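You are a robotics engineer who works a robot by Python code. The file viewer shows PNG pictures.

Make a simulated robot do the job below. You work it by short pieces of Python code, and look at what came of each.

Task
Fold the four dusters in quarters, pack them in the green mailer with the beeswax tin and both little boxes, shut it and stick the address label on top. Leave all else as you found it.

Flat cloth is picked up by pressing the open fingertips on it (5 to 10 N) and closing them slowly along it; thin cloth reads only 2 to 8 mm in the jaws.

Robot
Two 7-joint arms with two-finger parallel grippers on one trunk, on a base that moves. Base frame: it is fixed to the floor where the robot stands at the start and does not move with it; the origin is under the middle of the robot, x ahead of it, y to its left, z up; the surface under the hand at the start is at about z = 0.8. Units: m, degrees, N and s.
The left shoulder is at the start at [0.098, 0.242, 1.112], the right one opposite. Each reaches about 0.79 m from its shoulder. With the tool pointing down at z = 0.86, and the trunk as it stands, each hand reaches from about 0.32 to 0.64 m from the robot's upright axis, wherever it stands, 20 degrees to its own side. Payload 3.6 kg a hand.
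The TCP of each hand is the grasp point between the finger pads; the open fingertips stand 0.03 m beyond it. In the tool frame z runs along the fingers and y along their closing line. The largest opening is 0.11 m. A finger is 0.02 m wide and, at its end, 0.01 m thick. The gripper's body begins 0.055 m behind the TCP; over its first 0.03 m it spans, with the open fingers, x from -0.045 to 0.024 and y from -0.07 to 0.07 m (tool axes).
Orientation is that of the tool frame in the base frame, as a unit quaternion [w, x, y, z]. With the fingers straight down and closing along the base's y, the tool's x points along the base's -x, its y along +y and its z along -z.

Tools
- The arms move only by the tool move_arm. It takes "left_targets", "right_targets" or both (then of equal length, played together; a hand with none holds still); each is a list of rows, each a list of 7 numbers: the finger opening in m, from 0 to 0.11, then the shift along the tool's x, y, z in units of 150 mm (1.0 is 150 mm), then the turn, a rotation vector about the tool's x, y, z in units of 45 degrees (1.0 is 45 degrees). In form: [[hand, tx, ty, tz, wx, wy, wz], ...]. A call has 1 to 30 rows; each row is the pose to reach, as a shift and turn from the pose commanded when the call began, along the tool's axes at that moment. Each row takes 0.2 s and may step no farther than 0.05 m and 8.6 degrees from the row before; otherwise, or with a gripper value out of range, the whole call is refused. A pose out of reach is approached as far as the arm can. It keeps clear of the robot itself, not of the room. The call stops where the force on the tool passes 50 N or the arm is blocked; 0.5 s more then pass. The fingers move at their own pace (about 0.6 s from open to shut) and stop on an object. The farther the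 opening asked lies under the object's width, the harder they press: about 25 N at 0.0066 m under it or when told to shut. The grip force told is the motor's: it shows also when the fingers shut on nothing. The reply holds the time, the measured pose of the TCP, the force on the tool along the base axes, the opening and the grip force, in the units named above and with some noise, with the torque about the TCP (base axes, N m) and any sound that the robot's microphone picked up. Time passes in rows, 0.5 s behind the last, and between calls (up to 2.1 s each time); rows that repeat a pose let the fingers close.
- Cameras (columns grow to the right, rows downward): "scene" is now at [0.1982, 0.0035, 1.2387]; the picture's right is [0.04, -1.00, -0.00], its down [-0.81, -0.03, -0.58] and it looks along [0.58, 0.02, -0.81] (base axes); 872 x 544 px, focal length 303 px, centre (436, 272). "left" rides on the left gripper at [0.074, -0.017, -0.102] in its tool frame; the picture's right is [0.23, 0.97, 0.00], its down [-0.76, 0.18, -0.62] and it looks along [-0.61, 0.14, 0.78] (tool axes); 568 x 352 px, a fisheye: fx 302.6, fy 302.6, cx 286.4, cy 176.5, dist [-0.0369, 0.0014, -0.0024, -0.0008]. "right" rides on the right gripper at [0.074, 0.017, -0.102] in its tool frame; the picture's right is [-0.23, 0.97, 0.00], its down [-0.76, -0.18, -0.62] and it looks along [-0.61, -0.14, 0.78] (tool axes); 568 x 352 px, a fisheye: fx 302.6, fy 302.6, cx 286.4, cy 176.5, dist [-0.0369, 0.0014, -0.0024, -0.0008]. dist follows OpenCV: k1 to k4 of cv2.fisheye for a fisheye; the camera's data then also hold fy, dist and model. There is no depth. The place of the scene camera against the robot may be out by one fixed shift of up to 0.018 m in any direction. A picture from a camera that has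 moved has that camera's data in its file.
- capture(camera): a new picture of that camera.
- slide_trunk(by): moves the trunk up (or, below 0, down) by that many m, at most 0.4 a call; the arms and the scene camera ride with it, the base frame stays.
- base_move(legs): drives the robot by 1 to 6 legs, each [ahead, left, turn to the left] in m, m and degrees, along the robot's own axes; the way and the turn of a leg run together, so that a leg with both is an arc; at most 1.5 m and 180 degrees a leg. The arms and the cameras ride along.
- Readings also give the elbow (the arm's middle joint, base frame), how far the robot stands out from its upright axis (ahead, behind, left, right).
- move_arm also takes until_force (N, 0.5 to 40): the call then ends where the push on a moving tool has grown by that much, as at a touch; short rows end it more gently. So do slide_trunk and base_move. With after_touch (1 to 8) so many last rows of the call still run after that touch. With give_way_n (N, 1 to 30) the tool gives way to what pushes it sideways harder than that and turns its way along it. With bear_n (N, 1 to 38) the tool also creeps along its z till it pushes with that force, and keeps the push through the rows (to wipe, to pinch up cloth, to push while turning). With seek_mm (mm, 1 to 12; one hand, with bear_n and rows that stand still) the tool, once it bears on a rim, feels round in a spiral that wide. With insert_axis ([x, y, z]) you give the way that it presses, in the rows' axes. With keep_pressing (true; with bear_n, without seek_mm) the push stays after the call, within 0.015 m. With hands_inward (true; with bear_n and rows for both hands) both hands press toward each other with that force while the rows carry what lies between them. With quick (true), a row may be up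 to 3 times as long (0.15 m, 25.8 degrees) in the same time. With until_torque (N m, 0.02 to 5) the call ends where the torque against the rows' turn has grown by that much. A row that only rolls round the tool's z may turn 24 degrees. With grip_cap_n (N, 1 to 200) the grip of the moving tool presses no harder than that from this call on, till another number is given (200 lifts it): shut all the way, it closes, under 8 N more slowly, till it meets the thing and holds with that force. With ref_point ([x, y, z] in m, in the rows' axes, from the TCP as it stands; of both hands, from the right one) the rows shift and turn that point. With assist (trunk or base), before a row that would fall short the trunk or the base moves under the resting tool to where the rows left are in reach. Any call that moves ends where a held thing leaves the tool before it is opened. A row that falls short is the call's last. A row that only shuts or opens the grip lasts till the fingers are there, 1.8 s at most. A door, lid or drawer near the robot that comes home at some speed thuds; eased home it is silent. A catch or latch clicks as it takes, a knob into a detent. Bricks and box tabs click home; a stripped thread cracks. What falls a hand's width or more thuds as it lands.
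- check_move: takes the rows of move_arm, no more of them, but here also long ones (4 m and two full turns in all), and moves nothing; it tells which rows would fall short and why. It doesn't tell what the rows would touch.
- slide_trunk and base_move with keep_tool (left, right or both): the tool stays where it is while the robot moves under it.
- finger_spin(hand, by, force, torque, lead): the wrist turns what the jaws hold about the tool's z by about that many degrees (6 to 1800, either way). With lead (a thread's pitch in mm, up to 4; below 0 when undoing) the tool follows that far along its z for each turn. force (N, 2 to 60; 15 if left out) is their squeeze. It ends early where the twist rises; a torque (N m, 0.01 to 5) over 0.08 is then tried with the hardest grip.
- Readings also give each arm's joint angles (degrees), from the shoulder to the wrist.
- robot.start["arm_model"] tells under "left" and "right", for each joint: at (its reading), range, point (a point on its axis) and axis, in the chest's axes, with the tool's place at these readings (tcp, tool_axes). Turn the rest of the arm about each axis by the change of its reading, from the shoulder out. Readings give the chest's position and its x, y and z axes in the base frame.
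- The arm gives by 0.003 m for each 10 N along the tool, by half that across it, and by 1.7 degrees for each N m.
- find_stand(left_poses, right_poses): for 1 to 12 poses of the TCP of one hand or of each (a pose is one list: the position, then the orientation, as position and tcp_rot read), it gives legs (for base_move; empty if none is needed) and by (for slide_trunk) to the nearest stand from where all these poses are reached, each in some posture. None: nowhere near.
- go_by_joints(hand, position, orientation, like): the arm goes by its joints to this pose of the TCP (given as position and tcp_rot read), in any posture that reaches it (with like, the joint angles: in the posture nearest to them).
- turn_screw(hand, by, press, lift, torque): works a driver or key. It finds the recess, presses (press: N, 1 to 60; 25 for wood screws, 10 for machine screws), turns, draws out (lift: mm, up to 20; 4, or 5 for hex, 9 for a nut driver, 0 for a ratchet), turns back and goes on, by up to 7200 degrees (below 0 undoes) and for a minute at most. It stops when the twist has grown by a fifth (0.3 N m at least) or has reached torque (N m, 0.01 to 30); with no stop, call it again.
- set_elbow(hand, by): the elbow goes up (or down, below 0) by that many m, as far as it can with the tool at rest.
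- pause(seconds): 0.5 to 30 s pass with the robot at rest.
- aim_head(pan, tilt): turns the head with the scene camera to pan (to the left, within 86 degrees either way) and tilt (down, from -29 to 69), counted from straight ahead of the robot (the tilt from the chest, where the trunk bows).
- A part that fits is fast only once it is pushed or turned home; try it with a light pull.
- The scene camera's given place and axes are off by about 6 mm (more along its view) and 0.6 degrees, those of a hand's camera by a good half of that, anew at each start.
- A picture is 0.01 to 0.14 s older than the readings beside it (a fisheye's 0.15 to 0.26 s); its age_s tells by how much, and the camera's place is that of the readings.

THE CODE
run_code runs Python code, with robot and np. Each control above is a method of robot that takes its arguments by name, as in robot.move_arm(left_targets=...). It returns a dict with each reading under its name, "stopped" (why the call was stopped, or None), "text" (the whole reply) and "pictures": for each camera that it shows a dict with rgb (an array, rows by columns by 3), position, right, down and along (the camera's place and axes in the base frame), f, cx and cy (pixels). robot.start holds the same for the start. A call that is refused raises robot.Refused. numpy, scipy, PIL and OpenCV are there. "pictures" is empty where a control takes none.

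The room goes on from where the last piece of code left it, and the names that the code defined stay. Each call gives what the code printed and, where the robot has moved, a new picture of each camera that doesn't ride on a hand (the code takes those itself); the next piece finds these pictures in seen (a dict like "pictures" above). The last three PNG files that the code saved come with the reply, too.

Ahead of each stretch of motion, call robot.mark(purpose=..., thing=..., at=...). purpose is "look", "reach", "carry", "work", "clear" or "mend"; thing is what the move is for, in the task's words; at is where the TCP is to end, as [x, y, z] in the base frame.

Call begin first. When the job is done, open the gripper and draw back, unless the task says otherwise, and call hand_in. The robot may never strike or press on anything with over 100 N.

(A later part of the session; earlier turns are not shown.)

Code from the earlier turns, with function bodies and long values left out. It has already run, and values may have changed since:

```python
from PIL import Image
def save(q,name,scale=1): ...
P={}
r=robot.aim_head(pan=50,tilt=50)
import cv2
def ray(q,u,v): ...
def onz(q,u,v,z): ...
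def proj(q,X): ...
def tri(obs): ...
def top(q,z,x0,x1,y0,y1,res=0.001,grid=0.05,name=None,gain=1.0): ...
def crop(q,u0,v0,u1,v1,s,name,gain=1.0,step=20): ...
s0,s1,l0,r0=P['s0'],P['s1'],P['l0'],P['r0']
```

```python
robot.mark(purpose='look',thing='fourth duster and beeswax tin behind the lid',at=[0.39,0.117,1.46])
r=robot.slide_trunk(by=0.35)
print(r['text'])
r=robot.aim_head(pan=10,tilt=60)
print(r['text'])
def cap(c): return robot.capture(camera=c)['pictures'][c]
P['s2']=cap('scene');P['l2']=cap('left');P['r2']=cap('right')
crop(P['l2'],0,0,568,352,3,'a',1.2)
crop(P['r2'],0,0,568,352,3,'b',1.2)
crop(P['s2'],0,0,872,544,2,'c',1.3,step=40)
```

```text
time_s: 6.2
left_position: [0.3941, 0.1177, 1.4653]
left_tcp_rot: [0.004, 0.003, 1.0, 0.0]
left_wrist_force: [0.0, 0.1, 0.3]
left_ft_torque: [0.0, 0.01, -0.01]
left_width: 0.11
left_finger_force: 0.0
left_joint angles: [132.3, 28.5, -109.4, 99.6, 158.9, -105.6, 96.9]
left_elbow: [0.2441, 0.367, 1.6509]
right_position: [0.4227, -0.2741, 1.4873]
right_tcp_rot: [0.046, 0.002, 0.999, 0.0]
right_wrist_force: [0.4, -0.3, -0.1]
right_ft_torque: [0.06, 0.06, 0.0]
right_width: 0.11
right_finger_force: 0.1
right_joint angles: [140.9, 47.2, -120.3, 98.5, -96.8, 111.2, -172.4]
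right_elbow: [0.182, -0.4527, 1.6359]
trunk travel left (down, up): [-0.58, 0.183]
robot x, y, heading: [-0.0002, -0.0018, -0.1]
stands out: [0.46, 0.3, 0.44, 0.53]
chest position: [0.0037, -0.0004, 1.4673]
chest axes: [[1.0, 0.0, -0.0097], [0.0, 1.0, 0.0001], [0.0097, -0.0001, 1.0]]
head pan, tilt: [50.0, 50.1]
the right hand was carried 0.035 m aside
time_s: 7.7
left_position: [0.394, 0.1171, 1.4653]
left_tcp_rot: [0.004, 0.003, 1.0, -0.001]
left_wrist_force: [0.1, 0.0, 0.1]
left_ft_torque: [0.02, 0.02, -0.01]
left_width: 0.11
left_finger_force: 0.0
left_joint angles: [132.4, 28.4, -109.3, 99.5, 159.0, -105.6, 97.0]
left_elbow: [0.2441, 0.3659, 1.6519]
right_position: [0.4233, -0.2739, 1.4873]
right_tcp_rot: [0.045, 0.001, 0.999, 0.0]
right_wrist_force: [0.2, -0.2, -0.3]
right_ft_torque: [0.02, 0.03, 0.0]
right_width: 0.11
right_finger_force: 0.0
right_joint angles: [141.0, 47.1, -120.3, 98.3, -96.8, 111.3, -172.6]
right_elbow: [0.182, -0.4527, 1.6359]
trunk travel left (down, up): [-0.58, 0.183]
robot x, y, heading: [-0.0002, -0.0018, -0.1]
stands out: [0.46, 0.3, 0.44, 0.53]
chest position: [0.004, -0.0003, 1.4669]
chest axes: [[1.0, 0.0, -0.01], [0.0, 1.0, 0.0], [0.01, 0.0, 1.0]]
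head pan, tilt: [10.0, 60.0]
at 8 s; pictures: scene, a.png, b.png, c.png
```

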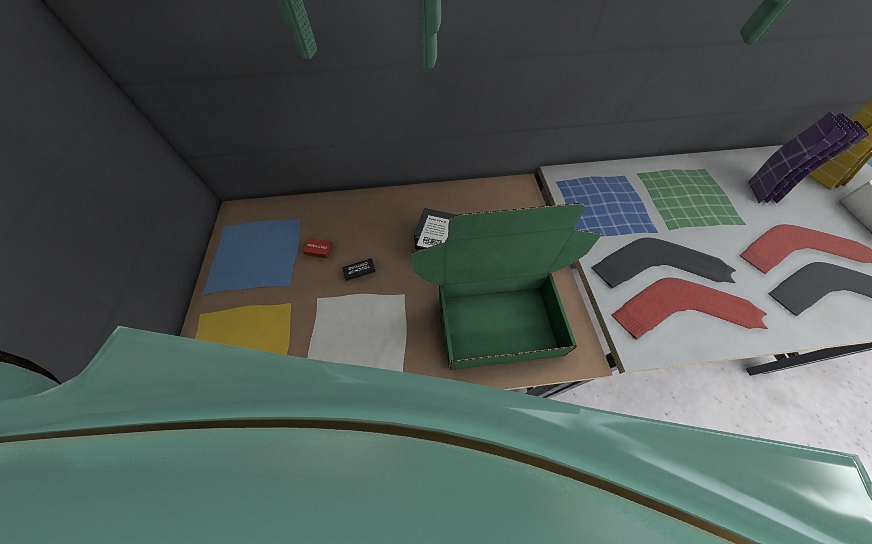

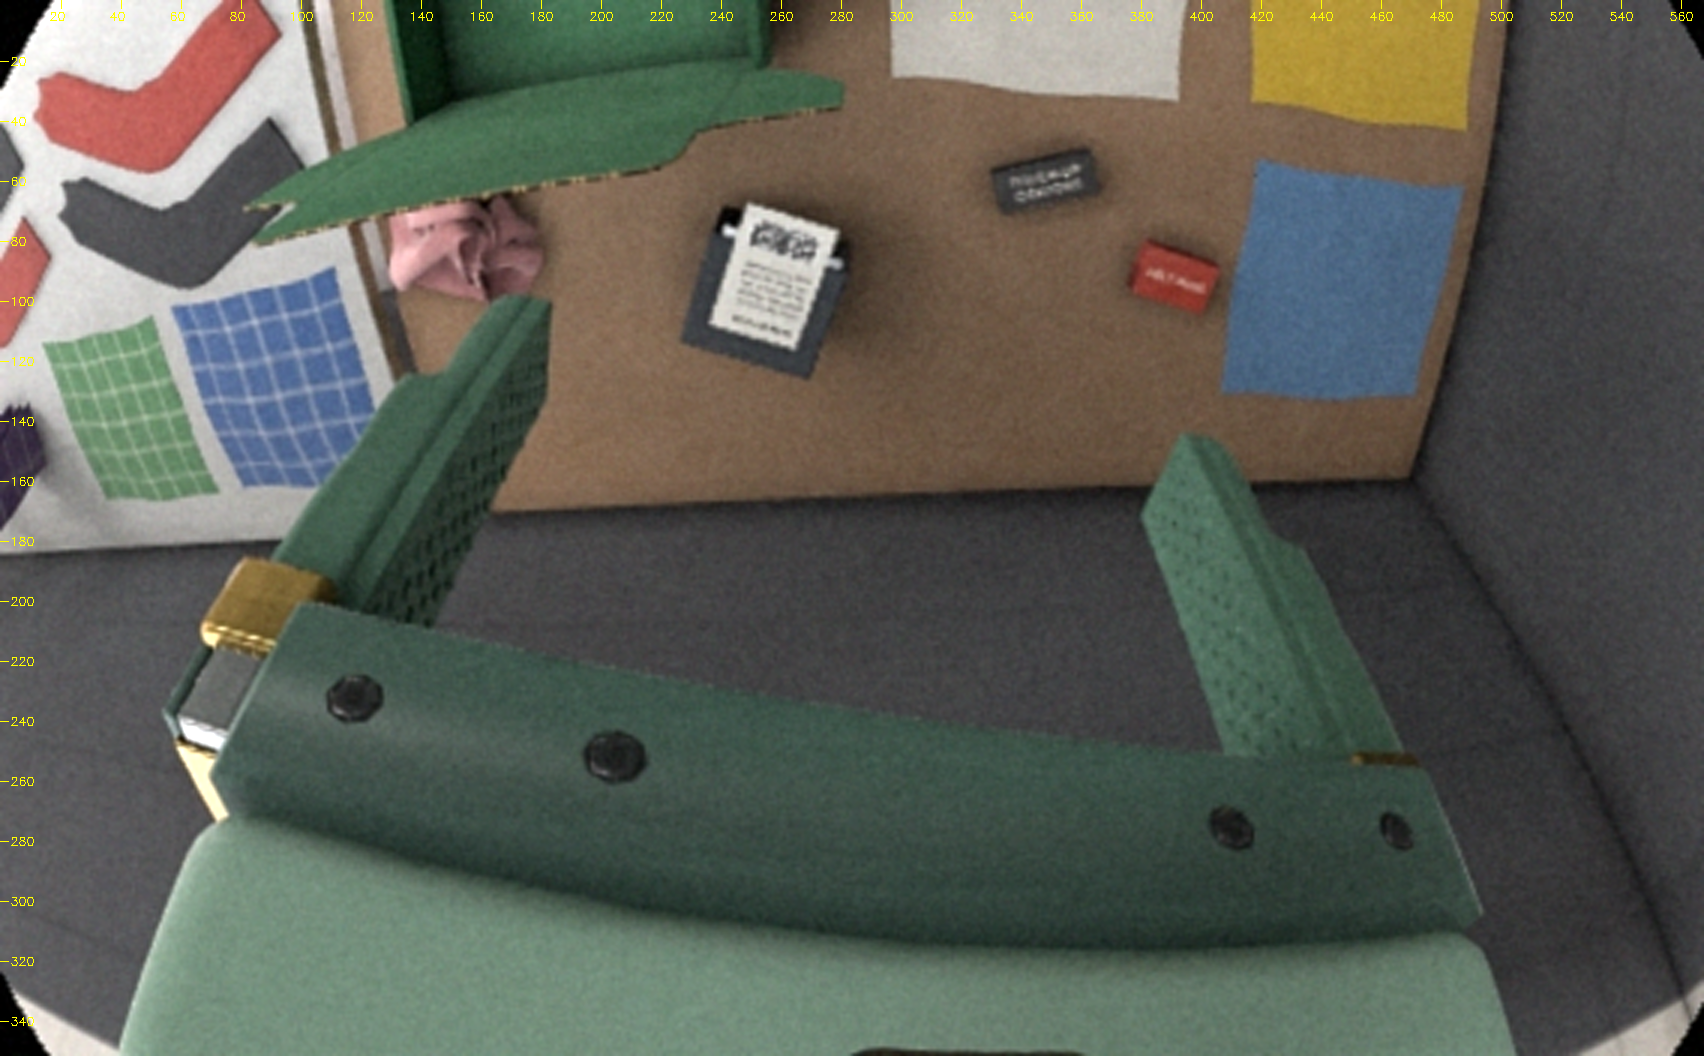

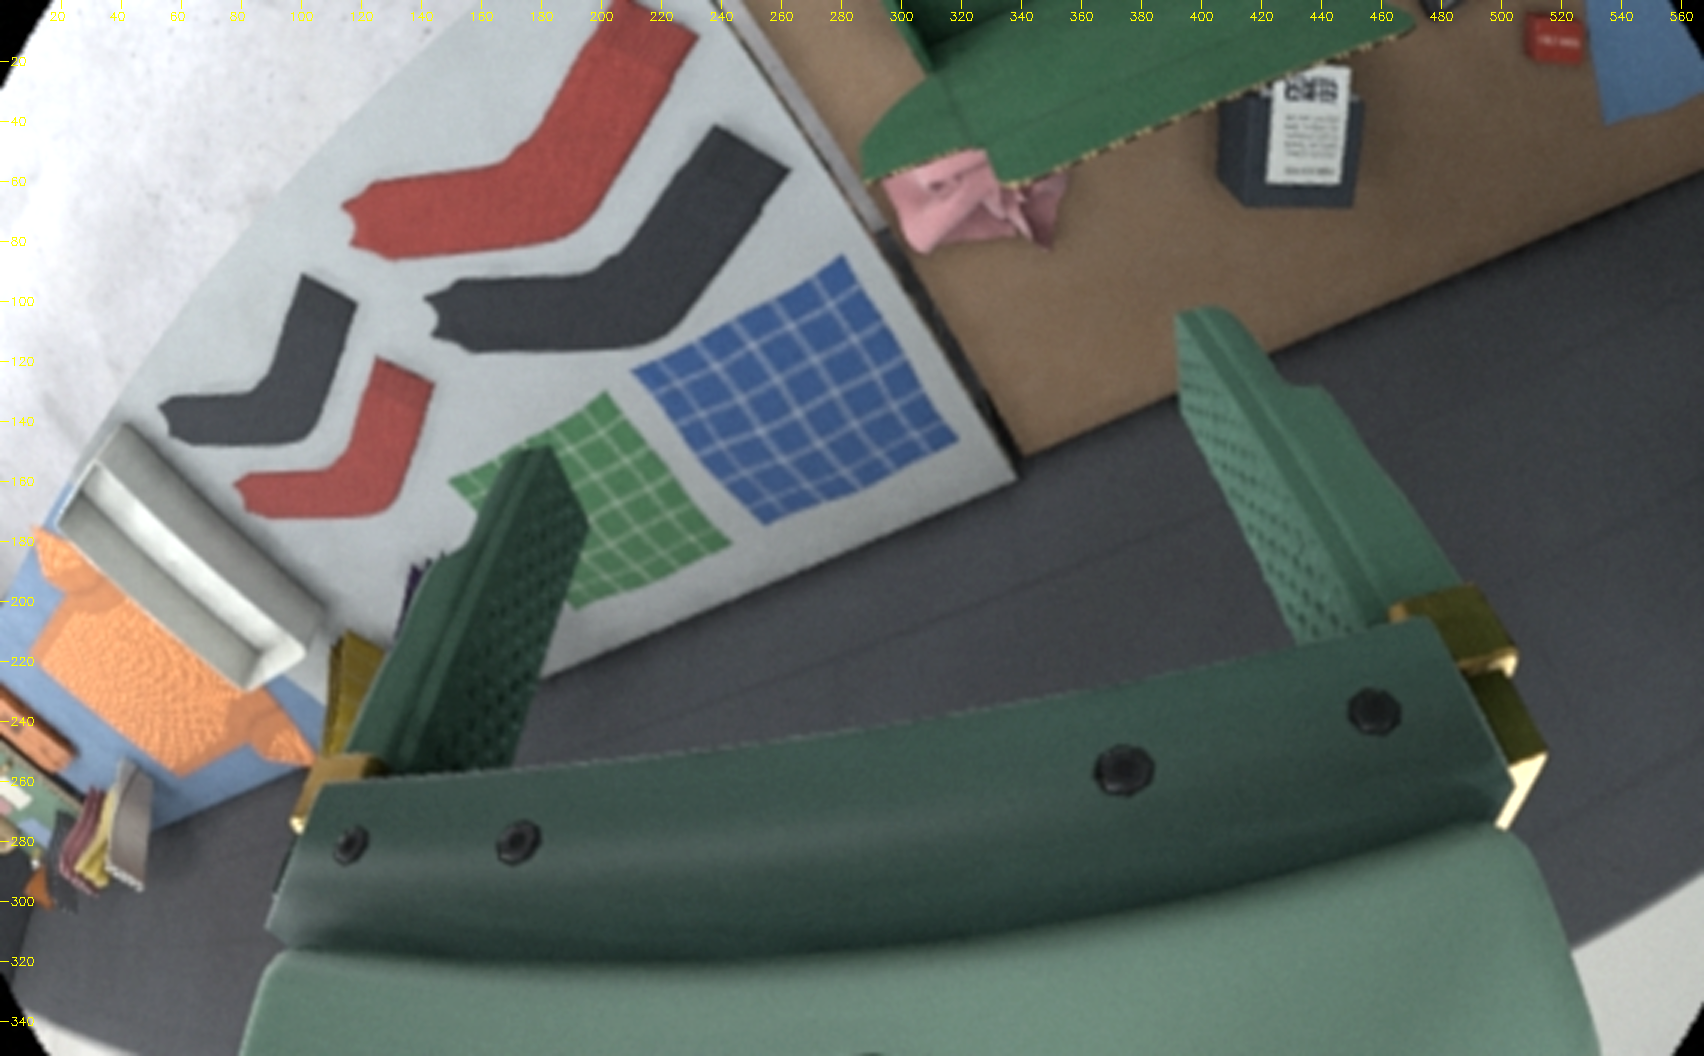

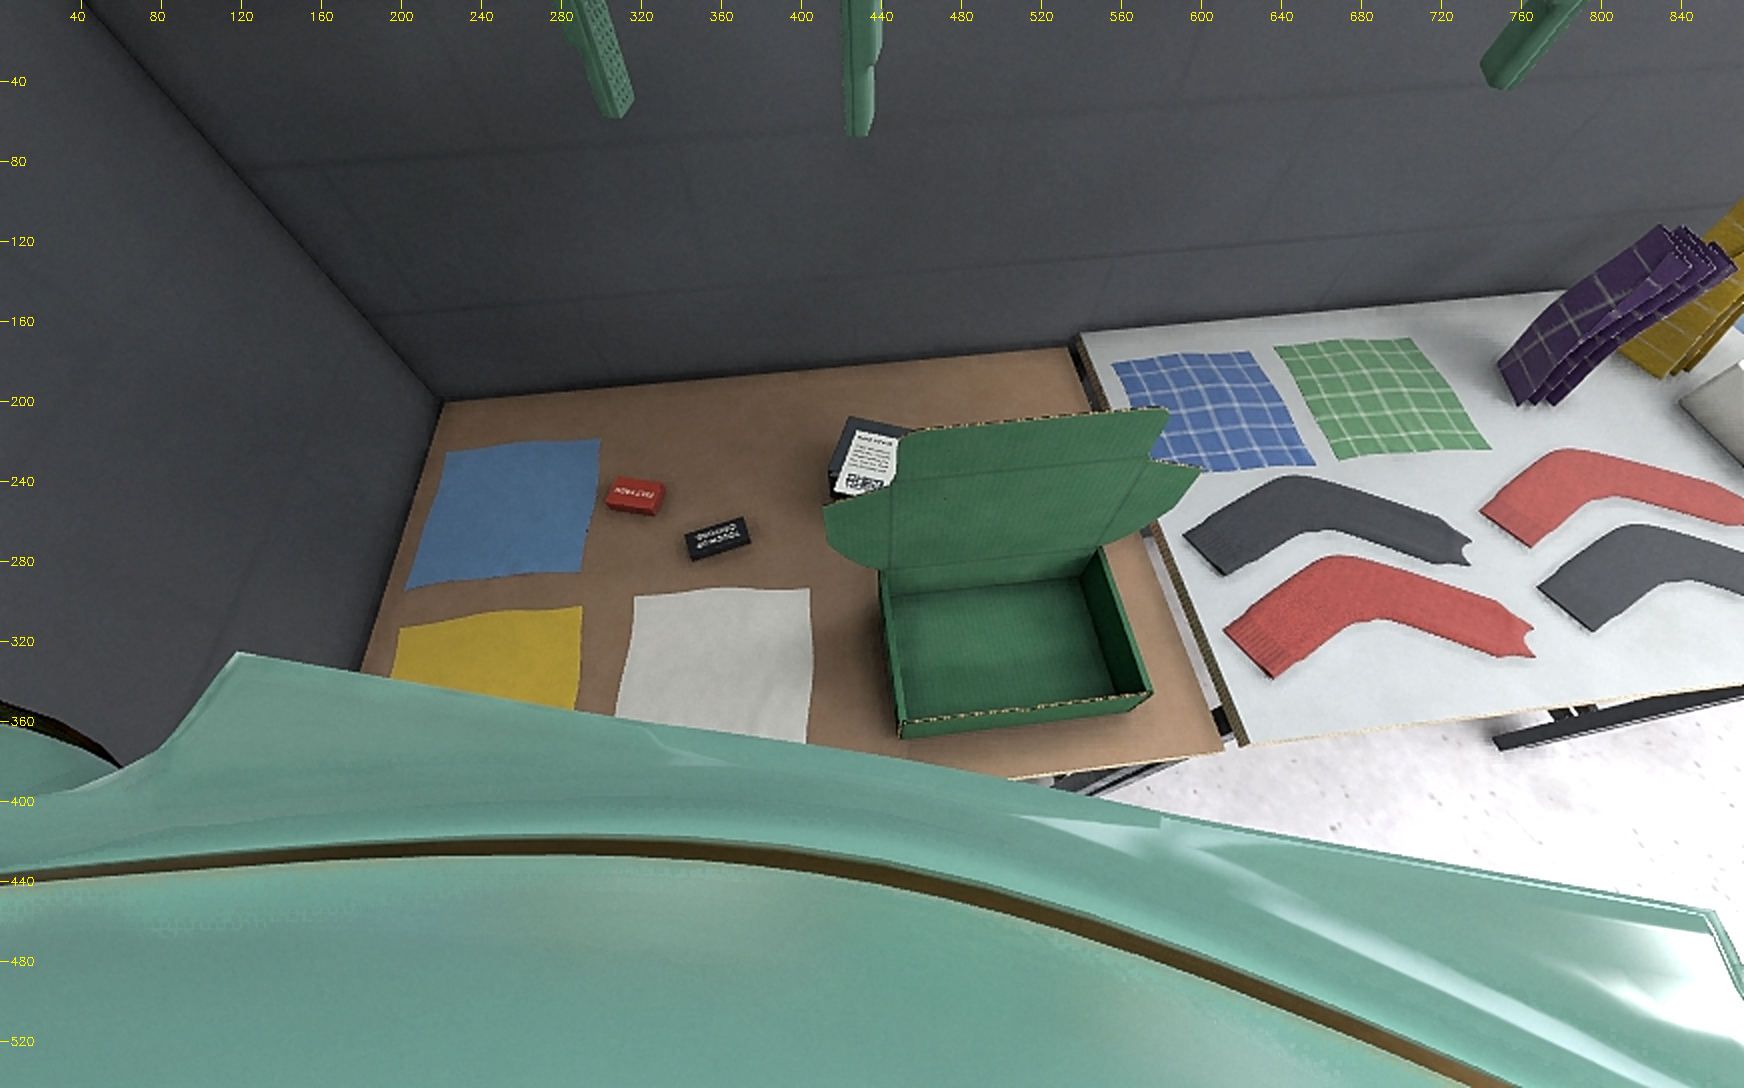

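```python
s2,l2,r2=P['s2'],P['l2'],P['r2']
print('white far right',tri([(l0,305,67),(l2,297,25)]),tri([(s0,343,298.5),(s2,404.5,294.5)]))
print('white far left',tri([(l0,457,82),(l2,392.5,33)]),tri([(s0,184,323.5),(s2,317,298)]))
print('blue nr',tri([(l0,487,111),(l2,418.5,52.5)]),tri([(s0,138,308),(s2,291,285)]))
print('blue fr',tri([(l0,452.5,212),(l2,407,130.5)]),tri([(s0,175,206.5),(s2,300.5,219)]))
print('corner',tri([(l0,516,231),(l2,469.5,159)]),tri([(s0,51,194),(s2,222,201)]))
print('box FL top',tri([(s0,432,412),(s2,449.5,361)]))
print('box FR top',tri([(s0,669,347),(s2,576,346)]))
print('box BL top',tri([(s0,398,268),(s2,439,285)]))
print('box BR top',tri([(s0,585,231),(s2,552,274)]))
print('box FL bot',tri([(s0,432,426),(s2,450,369)]))
print('lid L flap tip',tri([(s0,319,185.5),(s2,411.5,253)]))
print('lid R corner',tri([(s0,646,105),(s2,576,227)]))
print('label near L',tri([(l0,274,162),(l2,279,76.5),(r2,449.5,22)]))
print('label near R',tri([(l2,248.5,67),(r2,425,22)]))
print('label far L',tri([(l0,252.5,216),(l2,265,116.5),(r2,446.5,60.5)]))
print('label far R',tri([(l0,207,203.5),(l2,236.5,107.5),(r2,421.5,60)]))
print('pink far corner',tri([(l2,162,99.5),(r2,350,82.5)]))
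top(l2,0.8,0.3,1.1,-0.6,0.95,res=0.001,name='a',gain=1.2)
top(r2,0.8,0.3,1.1,-0.6,0.95,res=0.001,name='b',gain=1.2)
crop(l2,110,40,200,120,12,'c',1.2,step=10)
```

```text
white far right (array([0.44575006, 0.1548112 , 0.79400549]), [0.0009, 0.0009]) (array([0.4471604 , 0.16711965, 0.80679811]), [0.0001, 0.0001])
white far left (array([0.39240785, 0.39841346, 0.80032329]), [0.0006, 0.0006]) (array([0.39594331, 0.41191031, 0.79954232]), [0.0003, 0.0003])
blue nr (array([0.41851342, 0.49093222, 0.7989137 ]), [0.0006, 0.0006]) (array([0.42124657, 0.50187444, 0.79975225]), [0.0014, 0.0014])
blue fr (array([0.66126823, 0.55812363, 0.80009968]), [0.0009, 0.0009]) (array([0.66101804, 0.57270901, 0.79912091]), [0.001, 0.001])
corner (array([0.6973038 , 0.86310518, 0.7962127 ]), [0.0019, 0.0019]) (array([0.69672882, 0.88055807, 0.79103811]), [0.0001, 0.0001])
box FL top (array([0.26703124, 0.0118304 , 0.87812278]), [0.0011, 0.0011])
box FR top (array([ 0.3493318 , -0.27158112,  0.88856098]), [0.0004, 0.0004])
box BL top (array([0.45019578, 0.06827752, 0.89259579]), [0.0007, 0.0007])
box BR top (array([ 0.53867041, -0.21935767,  0.88607882]), [0.0012, 0.0012])
box FL bot (array([0.25740755, 0.00976188, 0.84561411]), [0.001, 0.001])
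lid L flap tip (array([0.43593904, 0.12770491, 1.04612693]), [0.0005, 0.0005])
lid R corner (array([ 0.53981708, -0.20688592,  1.07928442]), [0.0003, 0.0003])
label near L (array([0.57045677, 0.13789072, 0.86888378]), [0.001, 0.0014, 0.0018])
label near R (array([0.56229446, 0.0602952 , 0.8754685 ]), [0.0042, 0.0042])
label far L (array([0.68395241, 0.12526932, 0.87271934]), [0.0015, 0.0008, 0.0017])
label far R (array([0.67577083, 0.04778289, 0.86979834]), [0.001, 0.0008, 0.0018])
pink far corner (array([ 0.70025562, -0.15910413,  0.86983416]), [0.0127, 0.0127])
at 8 s; pictures: a.png, b.png, c.png
```

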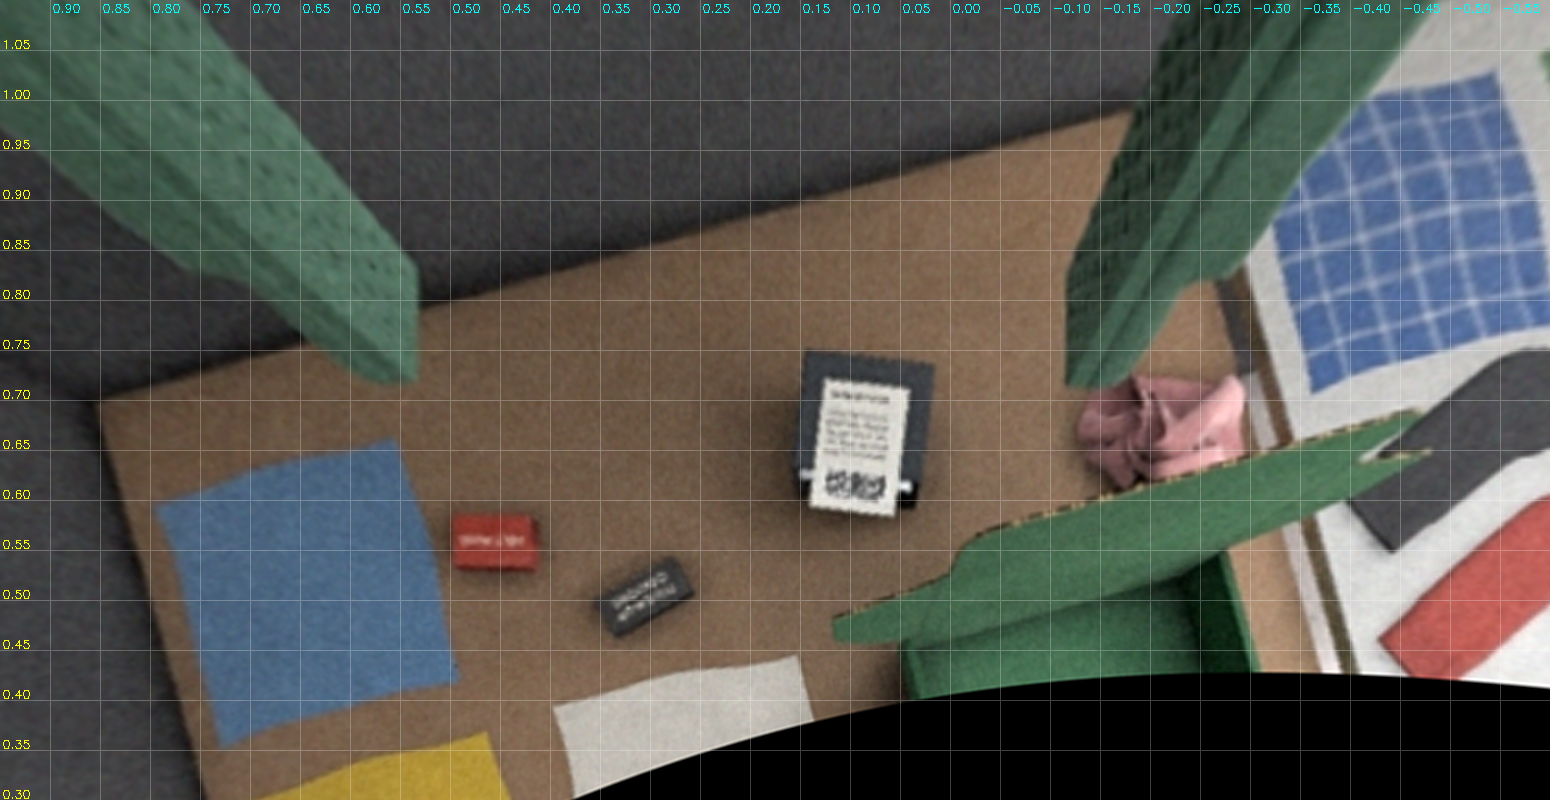

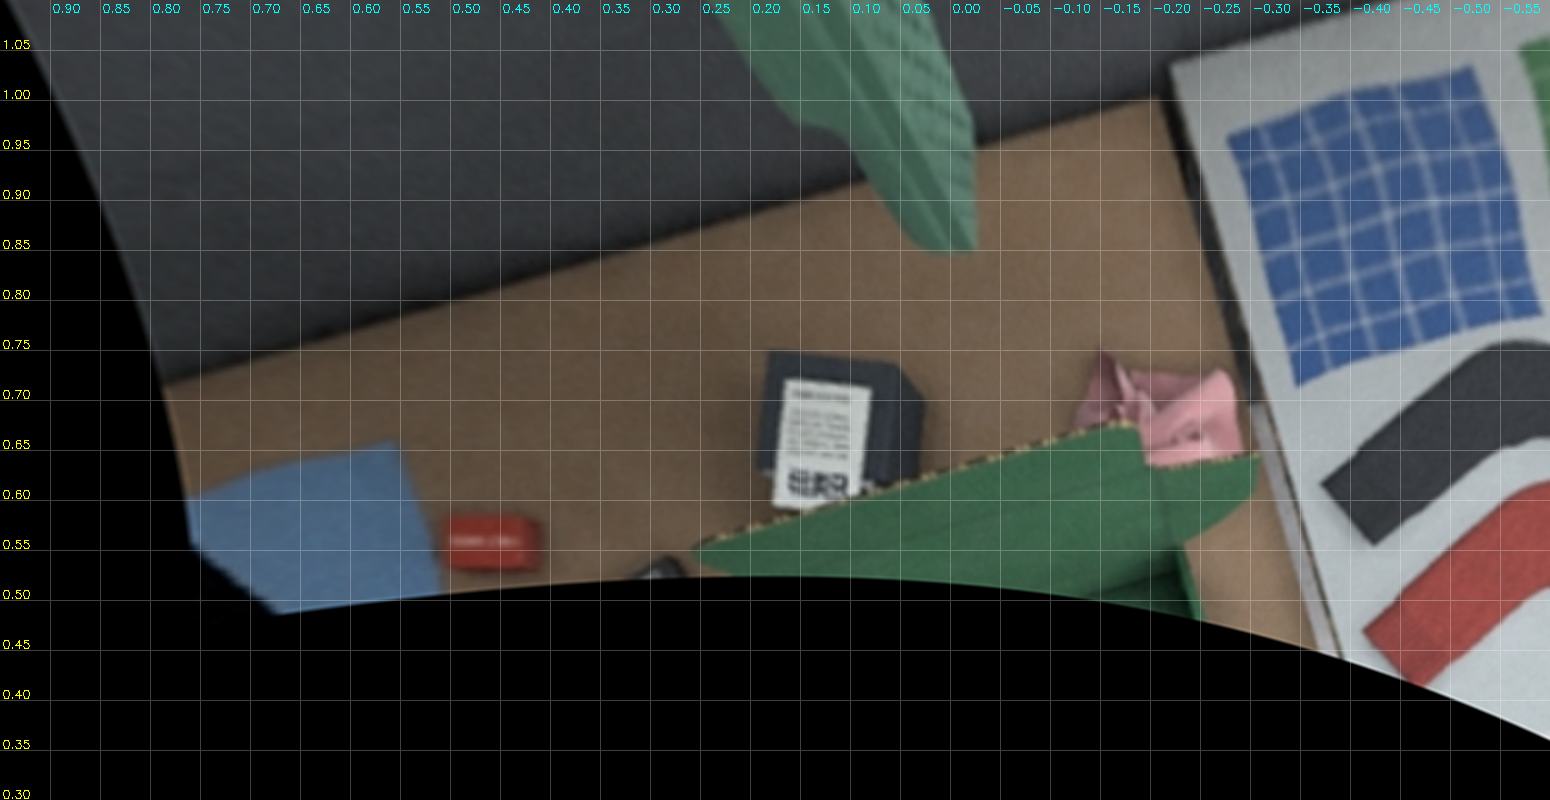

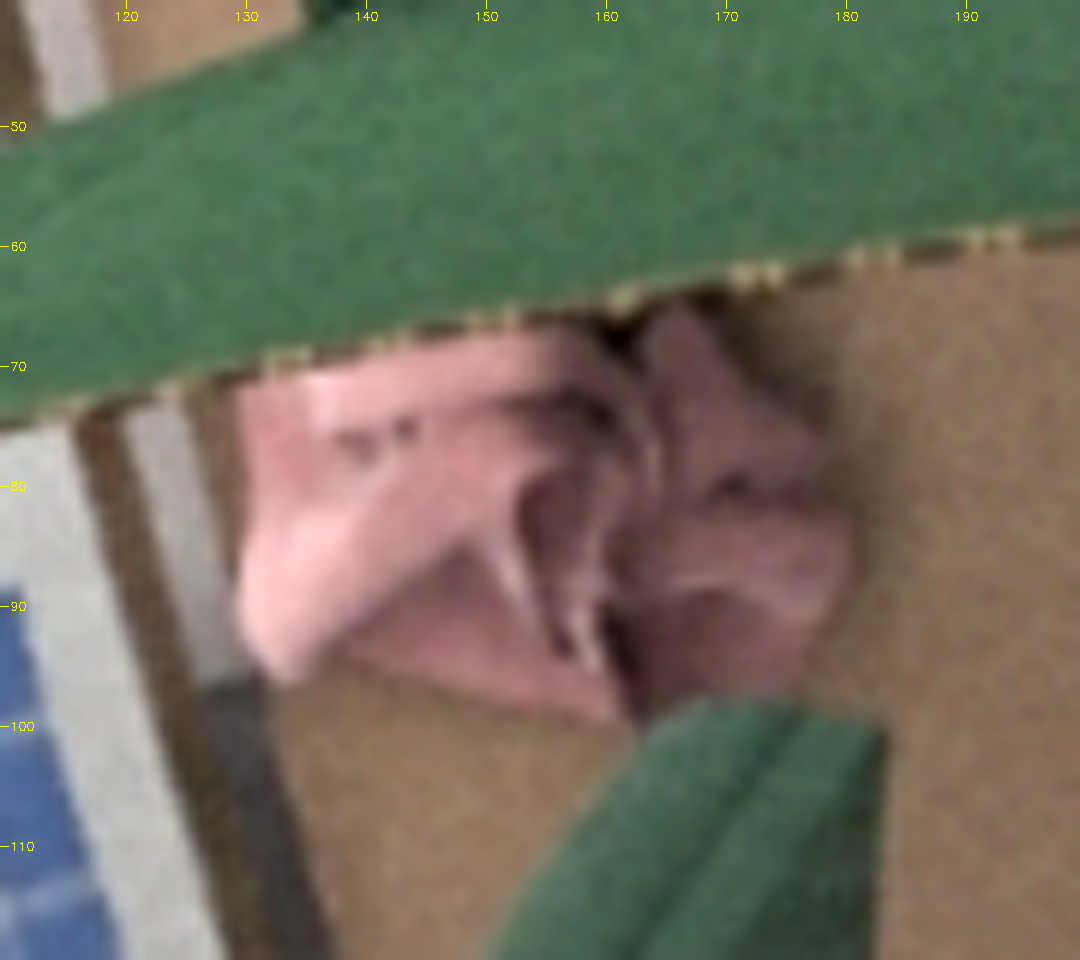

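```python
from scipy.spatial.transform import Rotation as Rot, Slerp
TH=np.radians(16.0)
Rt=Rot.from_euler('z',TH).as_matrix()   # table->base
def B(p): return Rt@np.array(p,float)
def T(p): return np.array(p,float)@Rt
np.set_printoptions(precision=4,suppress=True,linewidth=150)
def q2R(q): return Rot.from_quat([q[1],q[2],q[3],q[0]]).as_matrix()
def R2q(R):
    q=Rot.from_matrix(R).as_quat(); return [float(q[3]),float(q[0]),float(q[1]),float(q[2])]
AM=robot.start['arm_model']
def fk(hand,q):
    m=AM[hand]; R=np.eye(3); t=np.zeros(3); pts=[]; axs=[]
    for i in range(7):
        a=np.array(m['axis'][i]); a=a/np.linalg.norm(a); p=np.array(m['point'][i])
        pts.append(R@p+t); axs.append(R@a)
        Ri=Rot.from_rotvec(a*np.radians(q[i]-m['at'][i])).as_matrix()
        t=R@(p-Ri@p)+t; R=R@Ri
    return R@np.array(m['tcp'])+t, R@np.array(m['tool_axes']).T, np.array(pts), np.array(axs)
last=r
for h in ['left','right']:
    p,R,pts,axs=fk(h,last[h+'_joint angles'])
    C=np.array(last['chest axes']).T; c=np.array(last['chest position'])
    print(h,C@p+c,last[h+'_position']); print(C@R); print(q2R(last[h+'_tcp_rot'])); print(pts@C.T+c)
    p,R,pts,axs=fk(h,[0]*7); print('zero',p,'\n',R,'\n',pts,'\n',axs)
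r=robot.check_move(left_targets=[[0.11,0,0,1.0,0,0,0],[0.11,0,0,3.0,0,0,0],[0.11,0,0,4.2,0,0,0]])
print(r)
```

```text
left [0.3935 0.1168 1.4659] [0.394, 0.1171, 1.4653]
[[-1.      0.0056  0.0084]
 [ 0.0056  1.     -0.0006]
 [-0.0085 -0.0006 -1.    ]]
[[-1.     0.006  0.008]
 [ 0.006  1.    -0.002]
 [-0.008 -0.002 -1.   ]]
[[0.0233 0.1735 1.4668]
 [0.0233 0.2415 1.4668]
 [0.0846 0.286  1.5218]
 [0.244  0.3656 1.6515]
 [0.3059 0.2927 1.6645]
 [0.3919 0.117  1.6559]
 [0.3924 0.1169 1.6009]]
zero [ 0.0199  0.2417 -0.7898] 
 [[-1.      0.0001  0.0006]
 [ 0.0001  1.     -0.    ]
 [-0.0007 -0.0001 -1.    ]] 
 [[ 0.0193  0.1738  0.0001]
 [ 0.0193  0.2418  0.0001]
 [ 0.0194  0.2418 -0.0935]
 [ 0.0487  0.2417 -0.3119]
 [ 0.0196  0.2417 -0.404 ]
 [ 0.0197  0.2416 -0.5998]
 [ 0.0198  0.2417 -0.6548]] 
 [[ 0.     -1.      0.0001]
 [ 1.      0.      0.0005]
 [-0.0006  0.0002  1.    ]
 [-0.0001 -1.      0.0002]
 [-0.0006  0.0001  1.    ]
 [-0.0004 -0.8659  0.5002]
 [-0.0006  0.      1.    ]]
right [ 0.4226 -0.2741  1.4878] [0.4233, -0.2739, 1.4873]
[[-0.9958  0.0029  0.0924]
 [ 0.0029  1.     -0.0003]
 [-0.0924 -0.0001 -0.9958]]
[[-0.9959  0.002   0.0899]
 [ 0.002   1.     -0.0001]
 [-0.0899  0.0001 -0.996 ]]
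[[ 0.0233 -0.1739  1.4669]
 [ 0.0233 -0.2419  1.4669]
 [ 0.0638 -0.3105  1.516 ]
 [ 0.1816 -0.4533  1.6355]
 [ 0.2639 -0.4086  1.6596]
 [ 0.4051 -0.274   1.677 ]
 [ 0.4101 -0.2741  1.6222]]
zero [ 0.0199 -0.2418 -0.7898] 
 [[-1.     -0.0001  0.0007]
 [-0.      1.     -0.0001]
 [-0.0007 -0.0001 -1.    ]] 
 [[ 0.0193 -0.1736  0.0002]
 [ 0.0193 -0.2416  0.0002]
 [ 0.0193 -0.2417 -0.0934]
 [ 0.0487 -0.2417 -0.3118]
 [ 0.0196 -0.2417 -0.404 ]
 [ 0.0198 -0.2418 -0.5998]
 [ 0.0198 -0.2418 -0.6548]] 
 [[ 0.     -1.      0.0001]
 [-1.     -0.     -0.0006]
 [ 0.0006 -0.0002 -1.    ]
 [-0.     -1.      0.0002]
 [ 0.0007 -0.0002 -1.    ]
 [ 0.0003 -0.866  -0.5001]
 [ 0.0007 -0.0001 -1.    ]]
{'stopped': None, 'text': 'every row is in reach', 'every row is in reach': '', 'pictures': {}}
at 8 s; pictures: scene
```

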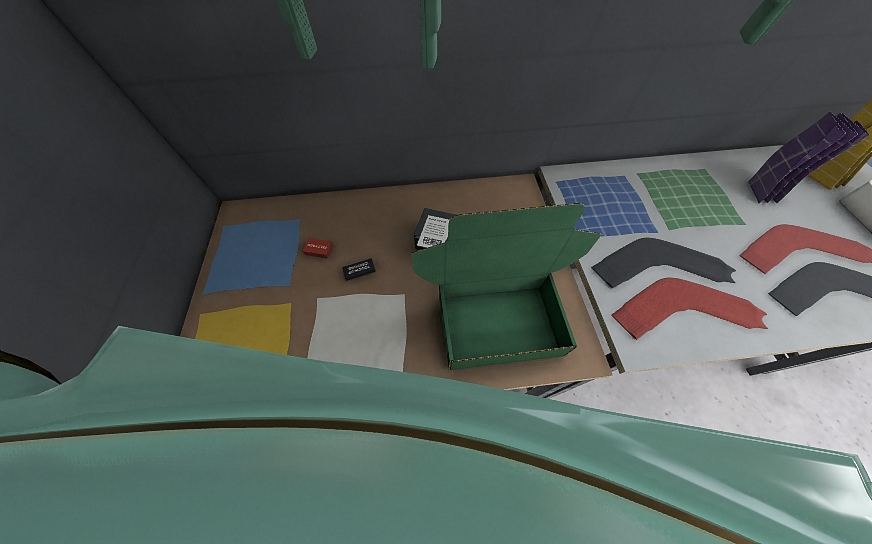

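```python
def rv(a,deg): 
    a=np.array(a,float); return Rot.from_rotvec(a/np.linalg.norm(a)*np.radians(deg)).as_matrix()
R0=np.diag([-1.,1,-1])
LIM=np.array(AM['left']['range'])
E0=np.array([0.0294,0,-0.3119]); F0=np.array([-0.029,0,-0.2879])
def wrap(a): return (np.array(a)+180)%360-180
def ik_all(hand,p,R,phis):
    # p,R in chest axes; returns list of (phi,q,elbow)
    sg=1 if hand=='left' else -1
    S=np.array([0.0193,sg*0.2418,0]); W=p-R[:,2]*0.19; d=W-S; D=np.linalg.norm(d)
    a,b=np.linalg.norm(E0),np.linalg.norm(F0)
    c=(D*D-a*a-b*b)/(2*a*b)
    if c>1: return []
    off=np.degrees(np.arctan2(0.0294,0.3119)+np.arctan2(0.029,0.2879))
    q4=np.degrees(np.arccos(max(c,-1)))+off
    R4=rv([0,-1,0],q4); w0=E0+R4@F0; n0=w0/np.linalg.norm(w0)
    e0=E0-n0*(E0@n0); e0/=np.linalg.norm(e0); M0=np.stack([n0,e0,np.cross(n0,e0)],1)
    n=d/D; dn=np.array([0,0,-1.])-n*(-n[2]); dn/=np.linalg.norm(dn); out_=np.cross(dn,n)*(-sg)
    res=[]
    a6=np.array([0,-0.866,0.5*sg])
    for ph in phis:
        e=dn*np.cos(np.radians(ph))+out_*np.sin(np.radians(ph))
        R123=np.stack([n,e,np.cross(n,e)],1)@M0.T
        y,x,z=Rot.from_matrix(R123).as_euler('YXZ',degrees=True)
        Rw=(R123@R4).T@R@R0.T
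        c6=(Rw[2,2]-0.25)/0.75
        if c6<-1: continue
        for (yy,xx,zz) in [(y,x,z),(y+180,180-x,z+180)]:
            q123=wrap([-yy,sg*xx,sg*zz])
            if not np.all((q123>=LIM[:3,0])&(q123<=LIM[:3,1])): continue
            for s6 in (1,-1):
                q6=s6*np.degrees(np.arccos(min(c6,1))); R6=rv(a6,q6); zz6=R6[:,2]
                t5=np.degrees(np.arctan2(Rw[1,2],Rw[0,2])-np.arctan2(zz6[1],zz6[0]))
                R7=(rv([0,0,1],t5)@R6).T@Rw; t7=np.degrees(np.arctan2(R7[1,0],R7[0,0]))
                q=np.array([*q123,q4,wrap(sg*t5),q6,wrap(sg*t7)])
                res.append((ph,q,S+R123@E0))
    return res
def margin(q): return float(np.min(np.minimum(q-LIM[:,0],LIM[:,1]-q)))
def tool(yaw=0,lean=0,ldir=0):
    # table frame. yaw 0: closing along v, camera toward robot. lean: fingers point toward table direction ldir (deg)
    ax=[np.sin(np.radians(ldir)),-np.cos(np.radians(ldir)),0]
    return rv(ax,lean)@rv([0,0,1],yaw)@R0
def chest_T(stand,cz=1.116,cx=0.079,bow=12.6):
    Rb=rv([0,0,1],stand[2]); return Rb@rv([0,1,0],bow), np.array([stand[0],stand[1],0])+Rb@np.array([cx,0,cz])
def explore(hand,p,R,ch,phis=range(0,181,20),minm=3):
    C,c=ch
    out=ik_all(hand,C.T@(np.array(p)-c),C.T@R,phis)
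    for ph,q,e in out:
        if margin(q)>minm: print('   ',ph,np.round(q).astype(int),'m',int(margin(q)),'elbow',np.round(C@e+c,2))
# test
C=np.array(last['chest axes']).T; c=np.array(last['chest position'])
explore('left',last['left_position'],q2R(last['left_tcp_rot']),(C,c),range(120,160,10),-5)
print(tool(0,30,0)[:,2])
ch=chest_T((-0.13,0.10,0))
for nm,h,p,R in [('R far',"right",(0.46,0.06,0.83),tool(-90)),('R near',"right",(0.23,0.06,0.83),tool(-90,35,0)),('R mid',"right",(0.29,0.15,0.83),tool(0)),('R box',"right",(0.35,-0.2,0.85),tool(0)),
   ('L far',"left",(0.47,0.25,0.83),tool(-90)),('L near',"left",(0.23,0.25,0.83),tool(-90,35,0)),('L drag',"left",(0.35,0.38,0.83),tool(-90))]:
    print(nm,R[:,0]); explore(h,p,R,ch)
```

```text
120 [ 135   27 -113   99  -84  102 -150] m 21 elbow [0.24 0.36 1.66]
    120 [ 135   27 -113   99  160 -102   93] m 4 elbow [0.24 0.36 1.66]
    130 [ 142   24 -123   99  -73   94 -152] m 20 elbow [0.22 0.35 1.69]
    130 [ 142   24 -123   99  163  -94   85] m 0 elbow [0.22 0.35 1.69]
    140 [ 149   19 -132   99  -63   88 -155] m 14 elbow [0.2  0.33 1.71]
    140 [ 149   19 -132   99  168  -88   76] m -4 elbow [0.2  0.33 1.71]
    150 [ 154   14 -141   99  -53   82 -160] m 6 elbow [0.18 0.3  1.73]
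[ 0.5    0.    -0.866]
R far [-0.  1.  0.]
    0 [  59  -19  -11   64  113  150 -132] m 3 elbow [ 0.2  -0.03  0.93]
    20 [  63  -10  -27   64  137  147 -118] m 13 elbow [ 0.22 -0.08  0.94]
    80 [  87    8  -80   64 -143  109  -71] m 21 elbow [ 0.27 -0.16  1.03]
    100 [  97    8  -99   64 -119   94  -62] m 31 elbow [ 0.28 -0.16  1.08]
    120 [ 107    5 -117   64  -97   81  -58] m 28 elbow [ 0.28 -0.14  1.12]
    120 [ 107    5 -117   64  129  -81  168] m 4 elbow [ 0.28 -0.14  1.12]
    140 [ 115   -1 -135   64  -73   68  -59] m 12 elbow [ 0.28 -0.12  1.16]
    140 [ 115   -1 -135   64  144  -68  158] m 12 elbow [ 0.28 -0.12  1.16]
R near [-0.  1. -0.]
    0 [   6   -6  -48  135   96  132 -111] m 8 elbow [-0.05 -0.09  0.8 ]
    0 [   6   -6  -48  135   13 -132  166] m 6 elbow [-0.05 -0.09  0.8 ]
    20 [  20    5  -57  135   94  151 -108] m 8 elbow [ 0.02 -0.14  0.8 ]
    20 [  20    5  -57  135   40 -151 -162] m 8 elbow [ 0.02 -0.14  0.8 ]
    80 [ 72  17 -97 135 144 149 -43] m 8 elbow [ 0.23 -0.21  0.95]
    80 [  72   17  -97  135   85 -149 -101] m 8 elbow [ 0.23 -0.21  0.95]
    100 [  90   13 -111  135   83 -130  -98] m 8 elbow [ 0.27 -0.18  1.04]
    120 [ 106    5 -123  135   80 -111  -94] m 8 elbow [ 0.28 -0.14  1.12]
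    140 [ 121   -6 -131  135 -158   92   35] m 5 elbow [ 0.27 -0.09  1.19]
    140 [ 121   -6 -131  135   77  -92  -90] m 8 elbow [ 0.27 -0.09  1.19]
    160 [ 134  -19 -138  135 -150   74   55] m 4 elbow [ 0.23 -0.02  1.24]
    160 [ 134  -19 -138  135   71  -74  -84] m 4 elbow [ 0.23 -0.02  1.24]
R mid [-1.  0.  0.]
    60 [  67    1  -69   96  110 -141  137] m 22 elbow [ 0.23 -0.12  0.94]
    80 [  81    4  -84   96 -151  118 -130] m 13 elbow [ 0.26 -0.14  1.  ]
    80 [  81    4  -84   96  109 -118  129] m 27 elbow [ 0.26 -0.14  1.  ]
    100 [  95    4  -99   96 -128   97 -116] m 27 elbow [ 0.28 -0.14  1.07]
    100 [ 95   4 -99  96 111 -97 123] m 27 elbow [ 0.28 -0.14  1.07]
    120 [ 109    0 -114   96 -108   78 -108] m 23 elbow [ 0.28 -0.12  1.14]
    120 [ 109    0 -114   96  116  -78  116] m 23 elbow [ 0.28 -0.12  1.14]
    140 [ 122   -7 -127   96  -87   59 -106] m 15 elbow [ 0.26 -0.08  1.19]
    140 [ 122   -7 -127   96  125  -59  106] m 15 elbow [ 0.26 -0.08  1.19]
    160 [ 132  -17 -139   96  -61   43 -112] m 6 elbow [ 0.23 -0.03  1.24]
    160 [ 132  -17 -139   96  141  -43   91] m 6 elbow [ 0.23 -0.03  1.24]
R box [-1.  0.  0.]
    60 [  54   50  -40  110  117 -137   94] m 27 elbow [ 0.13 -0.37  0.97]
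    80 [  77   59  -71  110 -139  111 -168] m 4 elbow [ 0.14 -0.4   1.04]
    80 [  77   59  -71  110  113 -111   84] m 34 elbow [ 0.14 -0.4   1.04]
    100 [ 108   59 -110  110 -119   89 -155] m 16 elbow [ 0.15 -0.4   1.12]
    100 [ 108   59 -110  110  113  -89   77] m 34 elbow [ 0.15 -0.4   1.12]
    120 [ 130   50 -141  110 -100   68 -149] m 6 elbow [ 0.17 -0.37  1.19]
    120 [ 130   50 -141  110  117  -68   68] m 6 elbow [ 0.17 -0.37  1.19]
    120 [ -50  130   39  110 -100   68 -149] m 16 elbow [ 0.17 -0.37  1.19]
    120 [-50 130  39 110 117 -68  68] m 16 elbow [ 0.17 -0.37  1.19]
    140 [ -39  144   20  110  -79   48 -149] m 3 elbow [ 0.19 -0.32  1.25]
    140 [-39 144  20 110 126 -48  56] m 3 elbow [ 0.19 -0.32  1.25]
L far [-0.  1.  0.]
    20 [ 60   2 -22  72 133 156  46] m 8 elbow [0.22 0.34 0.92]
    20 [  60    2  -22   72   86 -156   -1] m 8 elbow [0.22 0.34 0.92]
    40 [  66   12  -39   72   95 -141   -1] m 22 elbow [0.23 0.39 0.94]
    60 [  74   20  -58   72  102 -125   -4] m 38 elbow [0.24 0.42 0.98]
    80 [  86   24  -79   72 -141  108  102] m 23 elbow [0.25 0.44 1.03]
    80 [  86   24  -79   72  109 -108   -8] m 46 elbow [0.25 0.44 1.03]
    100 [  98   24 -100   72 -118   92  111] m 46 elbow [0.26 0.44 1.08]
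    100 [  98   24 -100   72  117  -92  -14] m 46 elbow [0.26 0.44 1.08]
    120 [ 110   20 -121   72  -95   77  115] m 25 elbow [0.27 0.42 1.13]
    120 [ 110   20 -121   72  128  -77  -21] m 25 elbow [0.27 0.42 1.13]
    140 [ 119   13 -140   72  -72   63  114] m 6 elbow [0.27 0.39 1.18]
    140 [ 119   13 -140   72  142  -63  -32] m 6 elbow [0.27 0.39 1.18]
L near [-0.  1. -0.]
L drag [-0.  1.  0.]
    60 [  53   47  -42  109  112 -134    4] m 30 elbow [0.13 0.56 0.96]
    80 [  75   56  -72  109 -141  109  105] m 22 elbow [0.15 0.59 1.03]
    80 [  75   56  -72  109  109 -109   -4] m 34 elbow [0.15 0.59 1.03]
    100 [ 103   56 -108  109 -121   87  118] m 34 elbow [0.16 0.59 1.1 ]
    100 [ 103   56 -108  109  110  -87  -11] m 34 elbow [0.16 0.59 1.1 ]
    120 [ 125   48 -137  109 -103   66  126] m 9 elbow [0.18 0.56 1.18]
    120 [ 125   48 -137  109  113  -66  -18] m 9 elbow [0.18 0.56 1.18]
    120 [ -55  132   43  109 -103   66  126] m 10 elbow [0.18 0.56 1.18]
    120 [-55 132  43 109 113 -66 -18] m 10 elbow [0.18 0.56 1.18]
at 8 s; pictures: none, as the robot has not moved
```

```python
ST={'r':last}
def keep(r):
    if 'left_position' in r: ST['r']=r
    return r
def pose(h,r=None):
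    r=r or ST['r']; return T(r[h+'_position']), Rt.T@q2R(r[h+'_tcp_rot'])
def stand(r=None):
    r=r or ST['r']; x,y,hd=r['robot x, y, heading']; p=T([x,y,0]); return np.array([p[0],p[1],hd-16])
def chest(r=None):
    r=r or ST['r']; return Rt.T@np.array(r['chest axes']).T, T(r['chest position'])
def rep(r):
    keep(r)
    print('t',r['time_s'],'stopped',r['stopped'],'stand',np.round(stand(r),3),'chest z',r['chest position'][2],'out',r['stands out'])
    for h in ['left','right']:
        p,R=pose(h,r)
        print(' ',h[0].upper(),np.round(p,4),'z',np.round(R[:,2],2),'x',np.round(R[:,0],2),'w',r[h+'_width'],'g',r[h+'_finger_force'],'F',np.round(T(r[h+'_wrist_force']),1),'el',np.round(T(r[h+'_elbow']),2),'q',np.round(r[h+'_joint angles']).astype(int))
    known=('time_s','left_','right_','trunk travel','robot x','stands out','chest ','head pan')
    for l in r['text'].split('\n'):
        if not l.startswith(known): print('  >>',l)
    return r
def tq(q):
    q=dict(q)
    for k in ('position','right','down','along'): q[k]=T(q[k])
    return q
def cap(c): return tq(robot.capture(camera=c)['pictures'][c])
def mark(purpose,thing,at): robot.mark(purpose=purpose,thing=thing,at=[round(float(x),4) for x in B(at)])
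def leg_to(u,v,hd,frm=None):
    s=stand() if frm is None else np.array(frm)
    d=rv([0,0,1],-s[2])[:2,:2]@(np.array([u,v])-s[:2]); th=np.radians(hd-s[2])
    if abs(th)>1e-4:
        a,b=np.sin(th)/th,(1-np.cos(th))/th; d=np.linalg.solve([[a,-b],[b,a]],d)
    return [float(d[0]),float(d[1]),float(hd-s[2])]
P={k:tq(v) for k,v in P.items()}
mark('reach','white duster',(0.24,0.167,1.115))
lg=leg_to(-0.16,0.05,0); print(lg)
rep(robot.base_move(legs=[lg]))
rep(robot.slide_trunk(by=-0.33))
rep(robot.aim_head(pan=8,tilt=54))
P['s3']=cap('scene');P['l3']=cap('left');P['r3']=cap('right')
top(P['s3'],0.8,0.1,0.95,-0.55,0.7,res=0.001,name='a',gain=1.3);
crop(P['l3'],0,0,568,352,2,'b',1.2,step=40)
```

```text
[-0.16552225579145347, 0.02895155202660946, 16.1]
t 9.8 stopped None stand [-0.16   0.051  0.8  ] chest z 1.4669 out [0.46, 0.28, 0.44, 0.53]
  L [0.2338 0.1728 1.465 ] z [ 0. -0. -1.] x [-1.   -0.01 -0.  ] w 0.11 g 0.0 F [ 0.4 -0.1 -0.1] el [0.08 0.42 1.65] q [ 132   28 -109   99  159 -106   97]
  R [ 0.2679 -0.218   1.4871] z [ 0.1  0.  -1. ] x [-1.   -0.01 -0.1 ] w 0.11 g 0.0 F [0.2 0.1 0. ] el [ 0.03 -0.4   1.63] q [ 141   47 -120   99  -97  111 -172]
t 14.4 stopped None stand [-0.16   0.051  0.8  ] chest z 1.1373 out [0.46, 0.28, 0.46, 0.56]
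  L [0.2323 0.1728 1.1362] z [ 0.01 -0.   -1.  ] x [-1.   -0.01 -0.01] w 0.11 g 0.1 F [-0.1 -0.2 -0.2] el [0.12 0.44 1.33] q [ 149   32 -108  113  162 -102  104]
  R [ 0.2664 -0.2179  1.1581] z [ 0.1   0.   -0.99] x [-0.99 -0.01 -0.1 ] w 0.11 g 0.0 F [-0.2 -0.3  0.7] el [ 0.08 -0.44  1.26] q [ 146   58 -103  113 -107  125 -169]
t 15.5 stopped None stand [-0.16   0.051  0.8  ] chest z 1.1372 out [0.46, 0.28, 0.46, 0.56]
  L [0.2325 0.1728 1.1357] z [ 0.01 -0.   -1.  ] x [-1.   -0.01 -0.01] w 0.11 g 0.1 F [ 0.  -0.2  0. ] el [0.12 0.44 1.33] q [ 149   32 -108  113  162 -102  104]
  R [ 0.2668 -0.218   1.1576] z [ 0.1  0.  -1. ] x [-0.99 -0.01 -0.1 ] w 0.11 g 0.0 F [0.2 0.1 0.5] el [ 0.08 -0.44  1.26] q [ 146   58 -103  113 -107  125 -169]
at 15 s; pictures: scene, a.png, b.png
```

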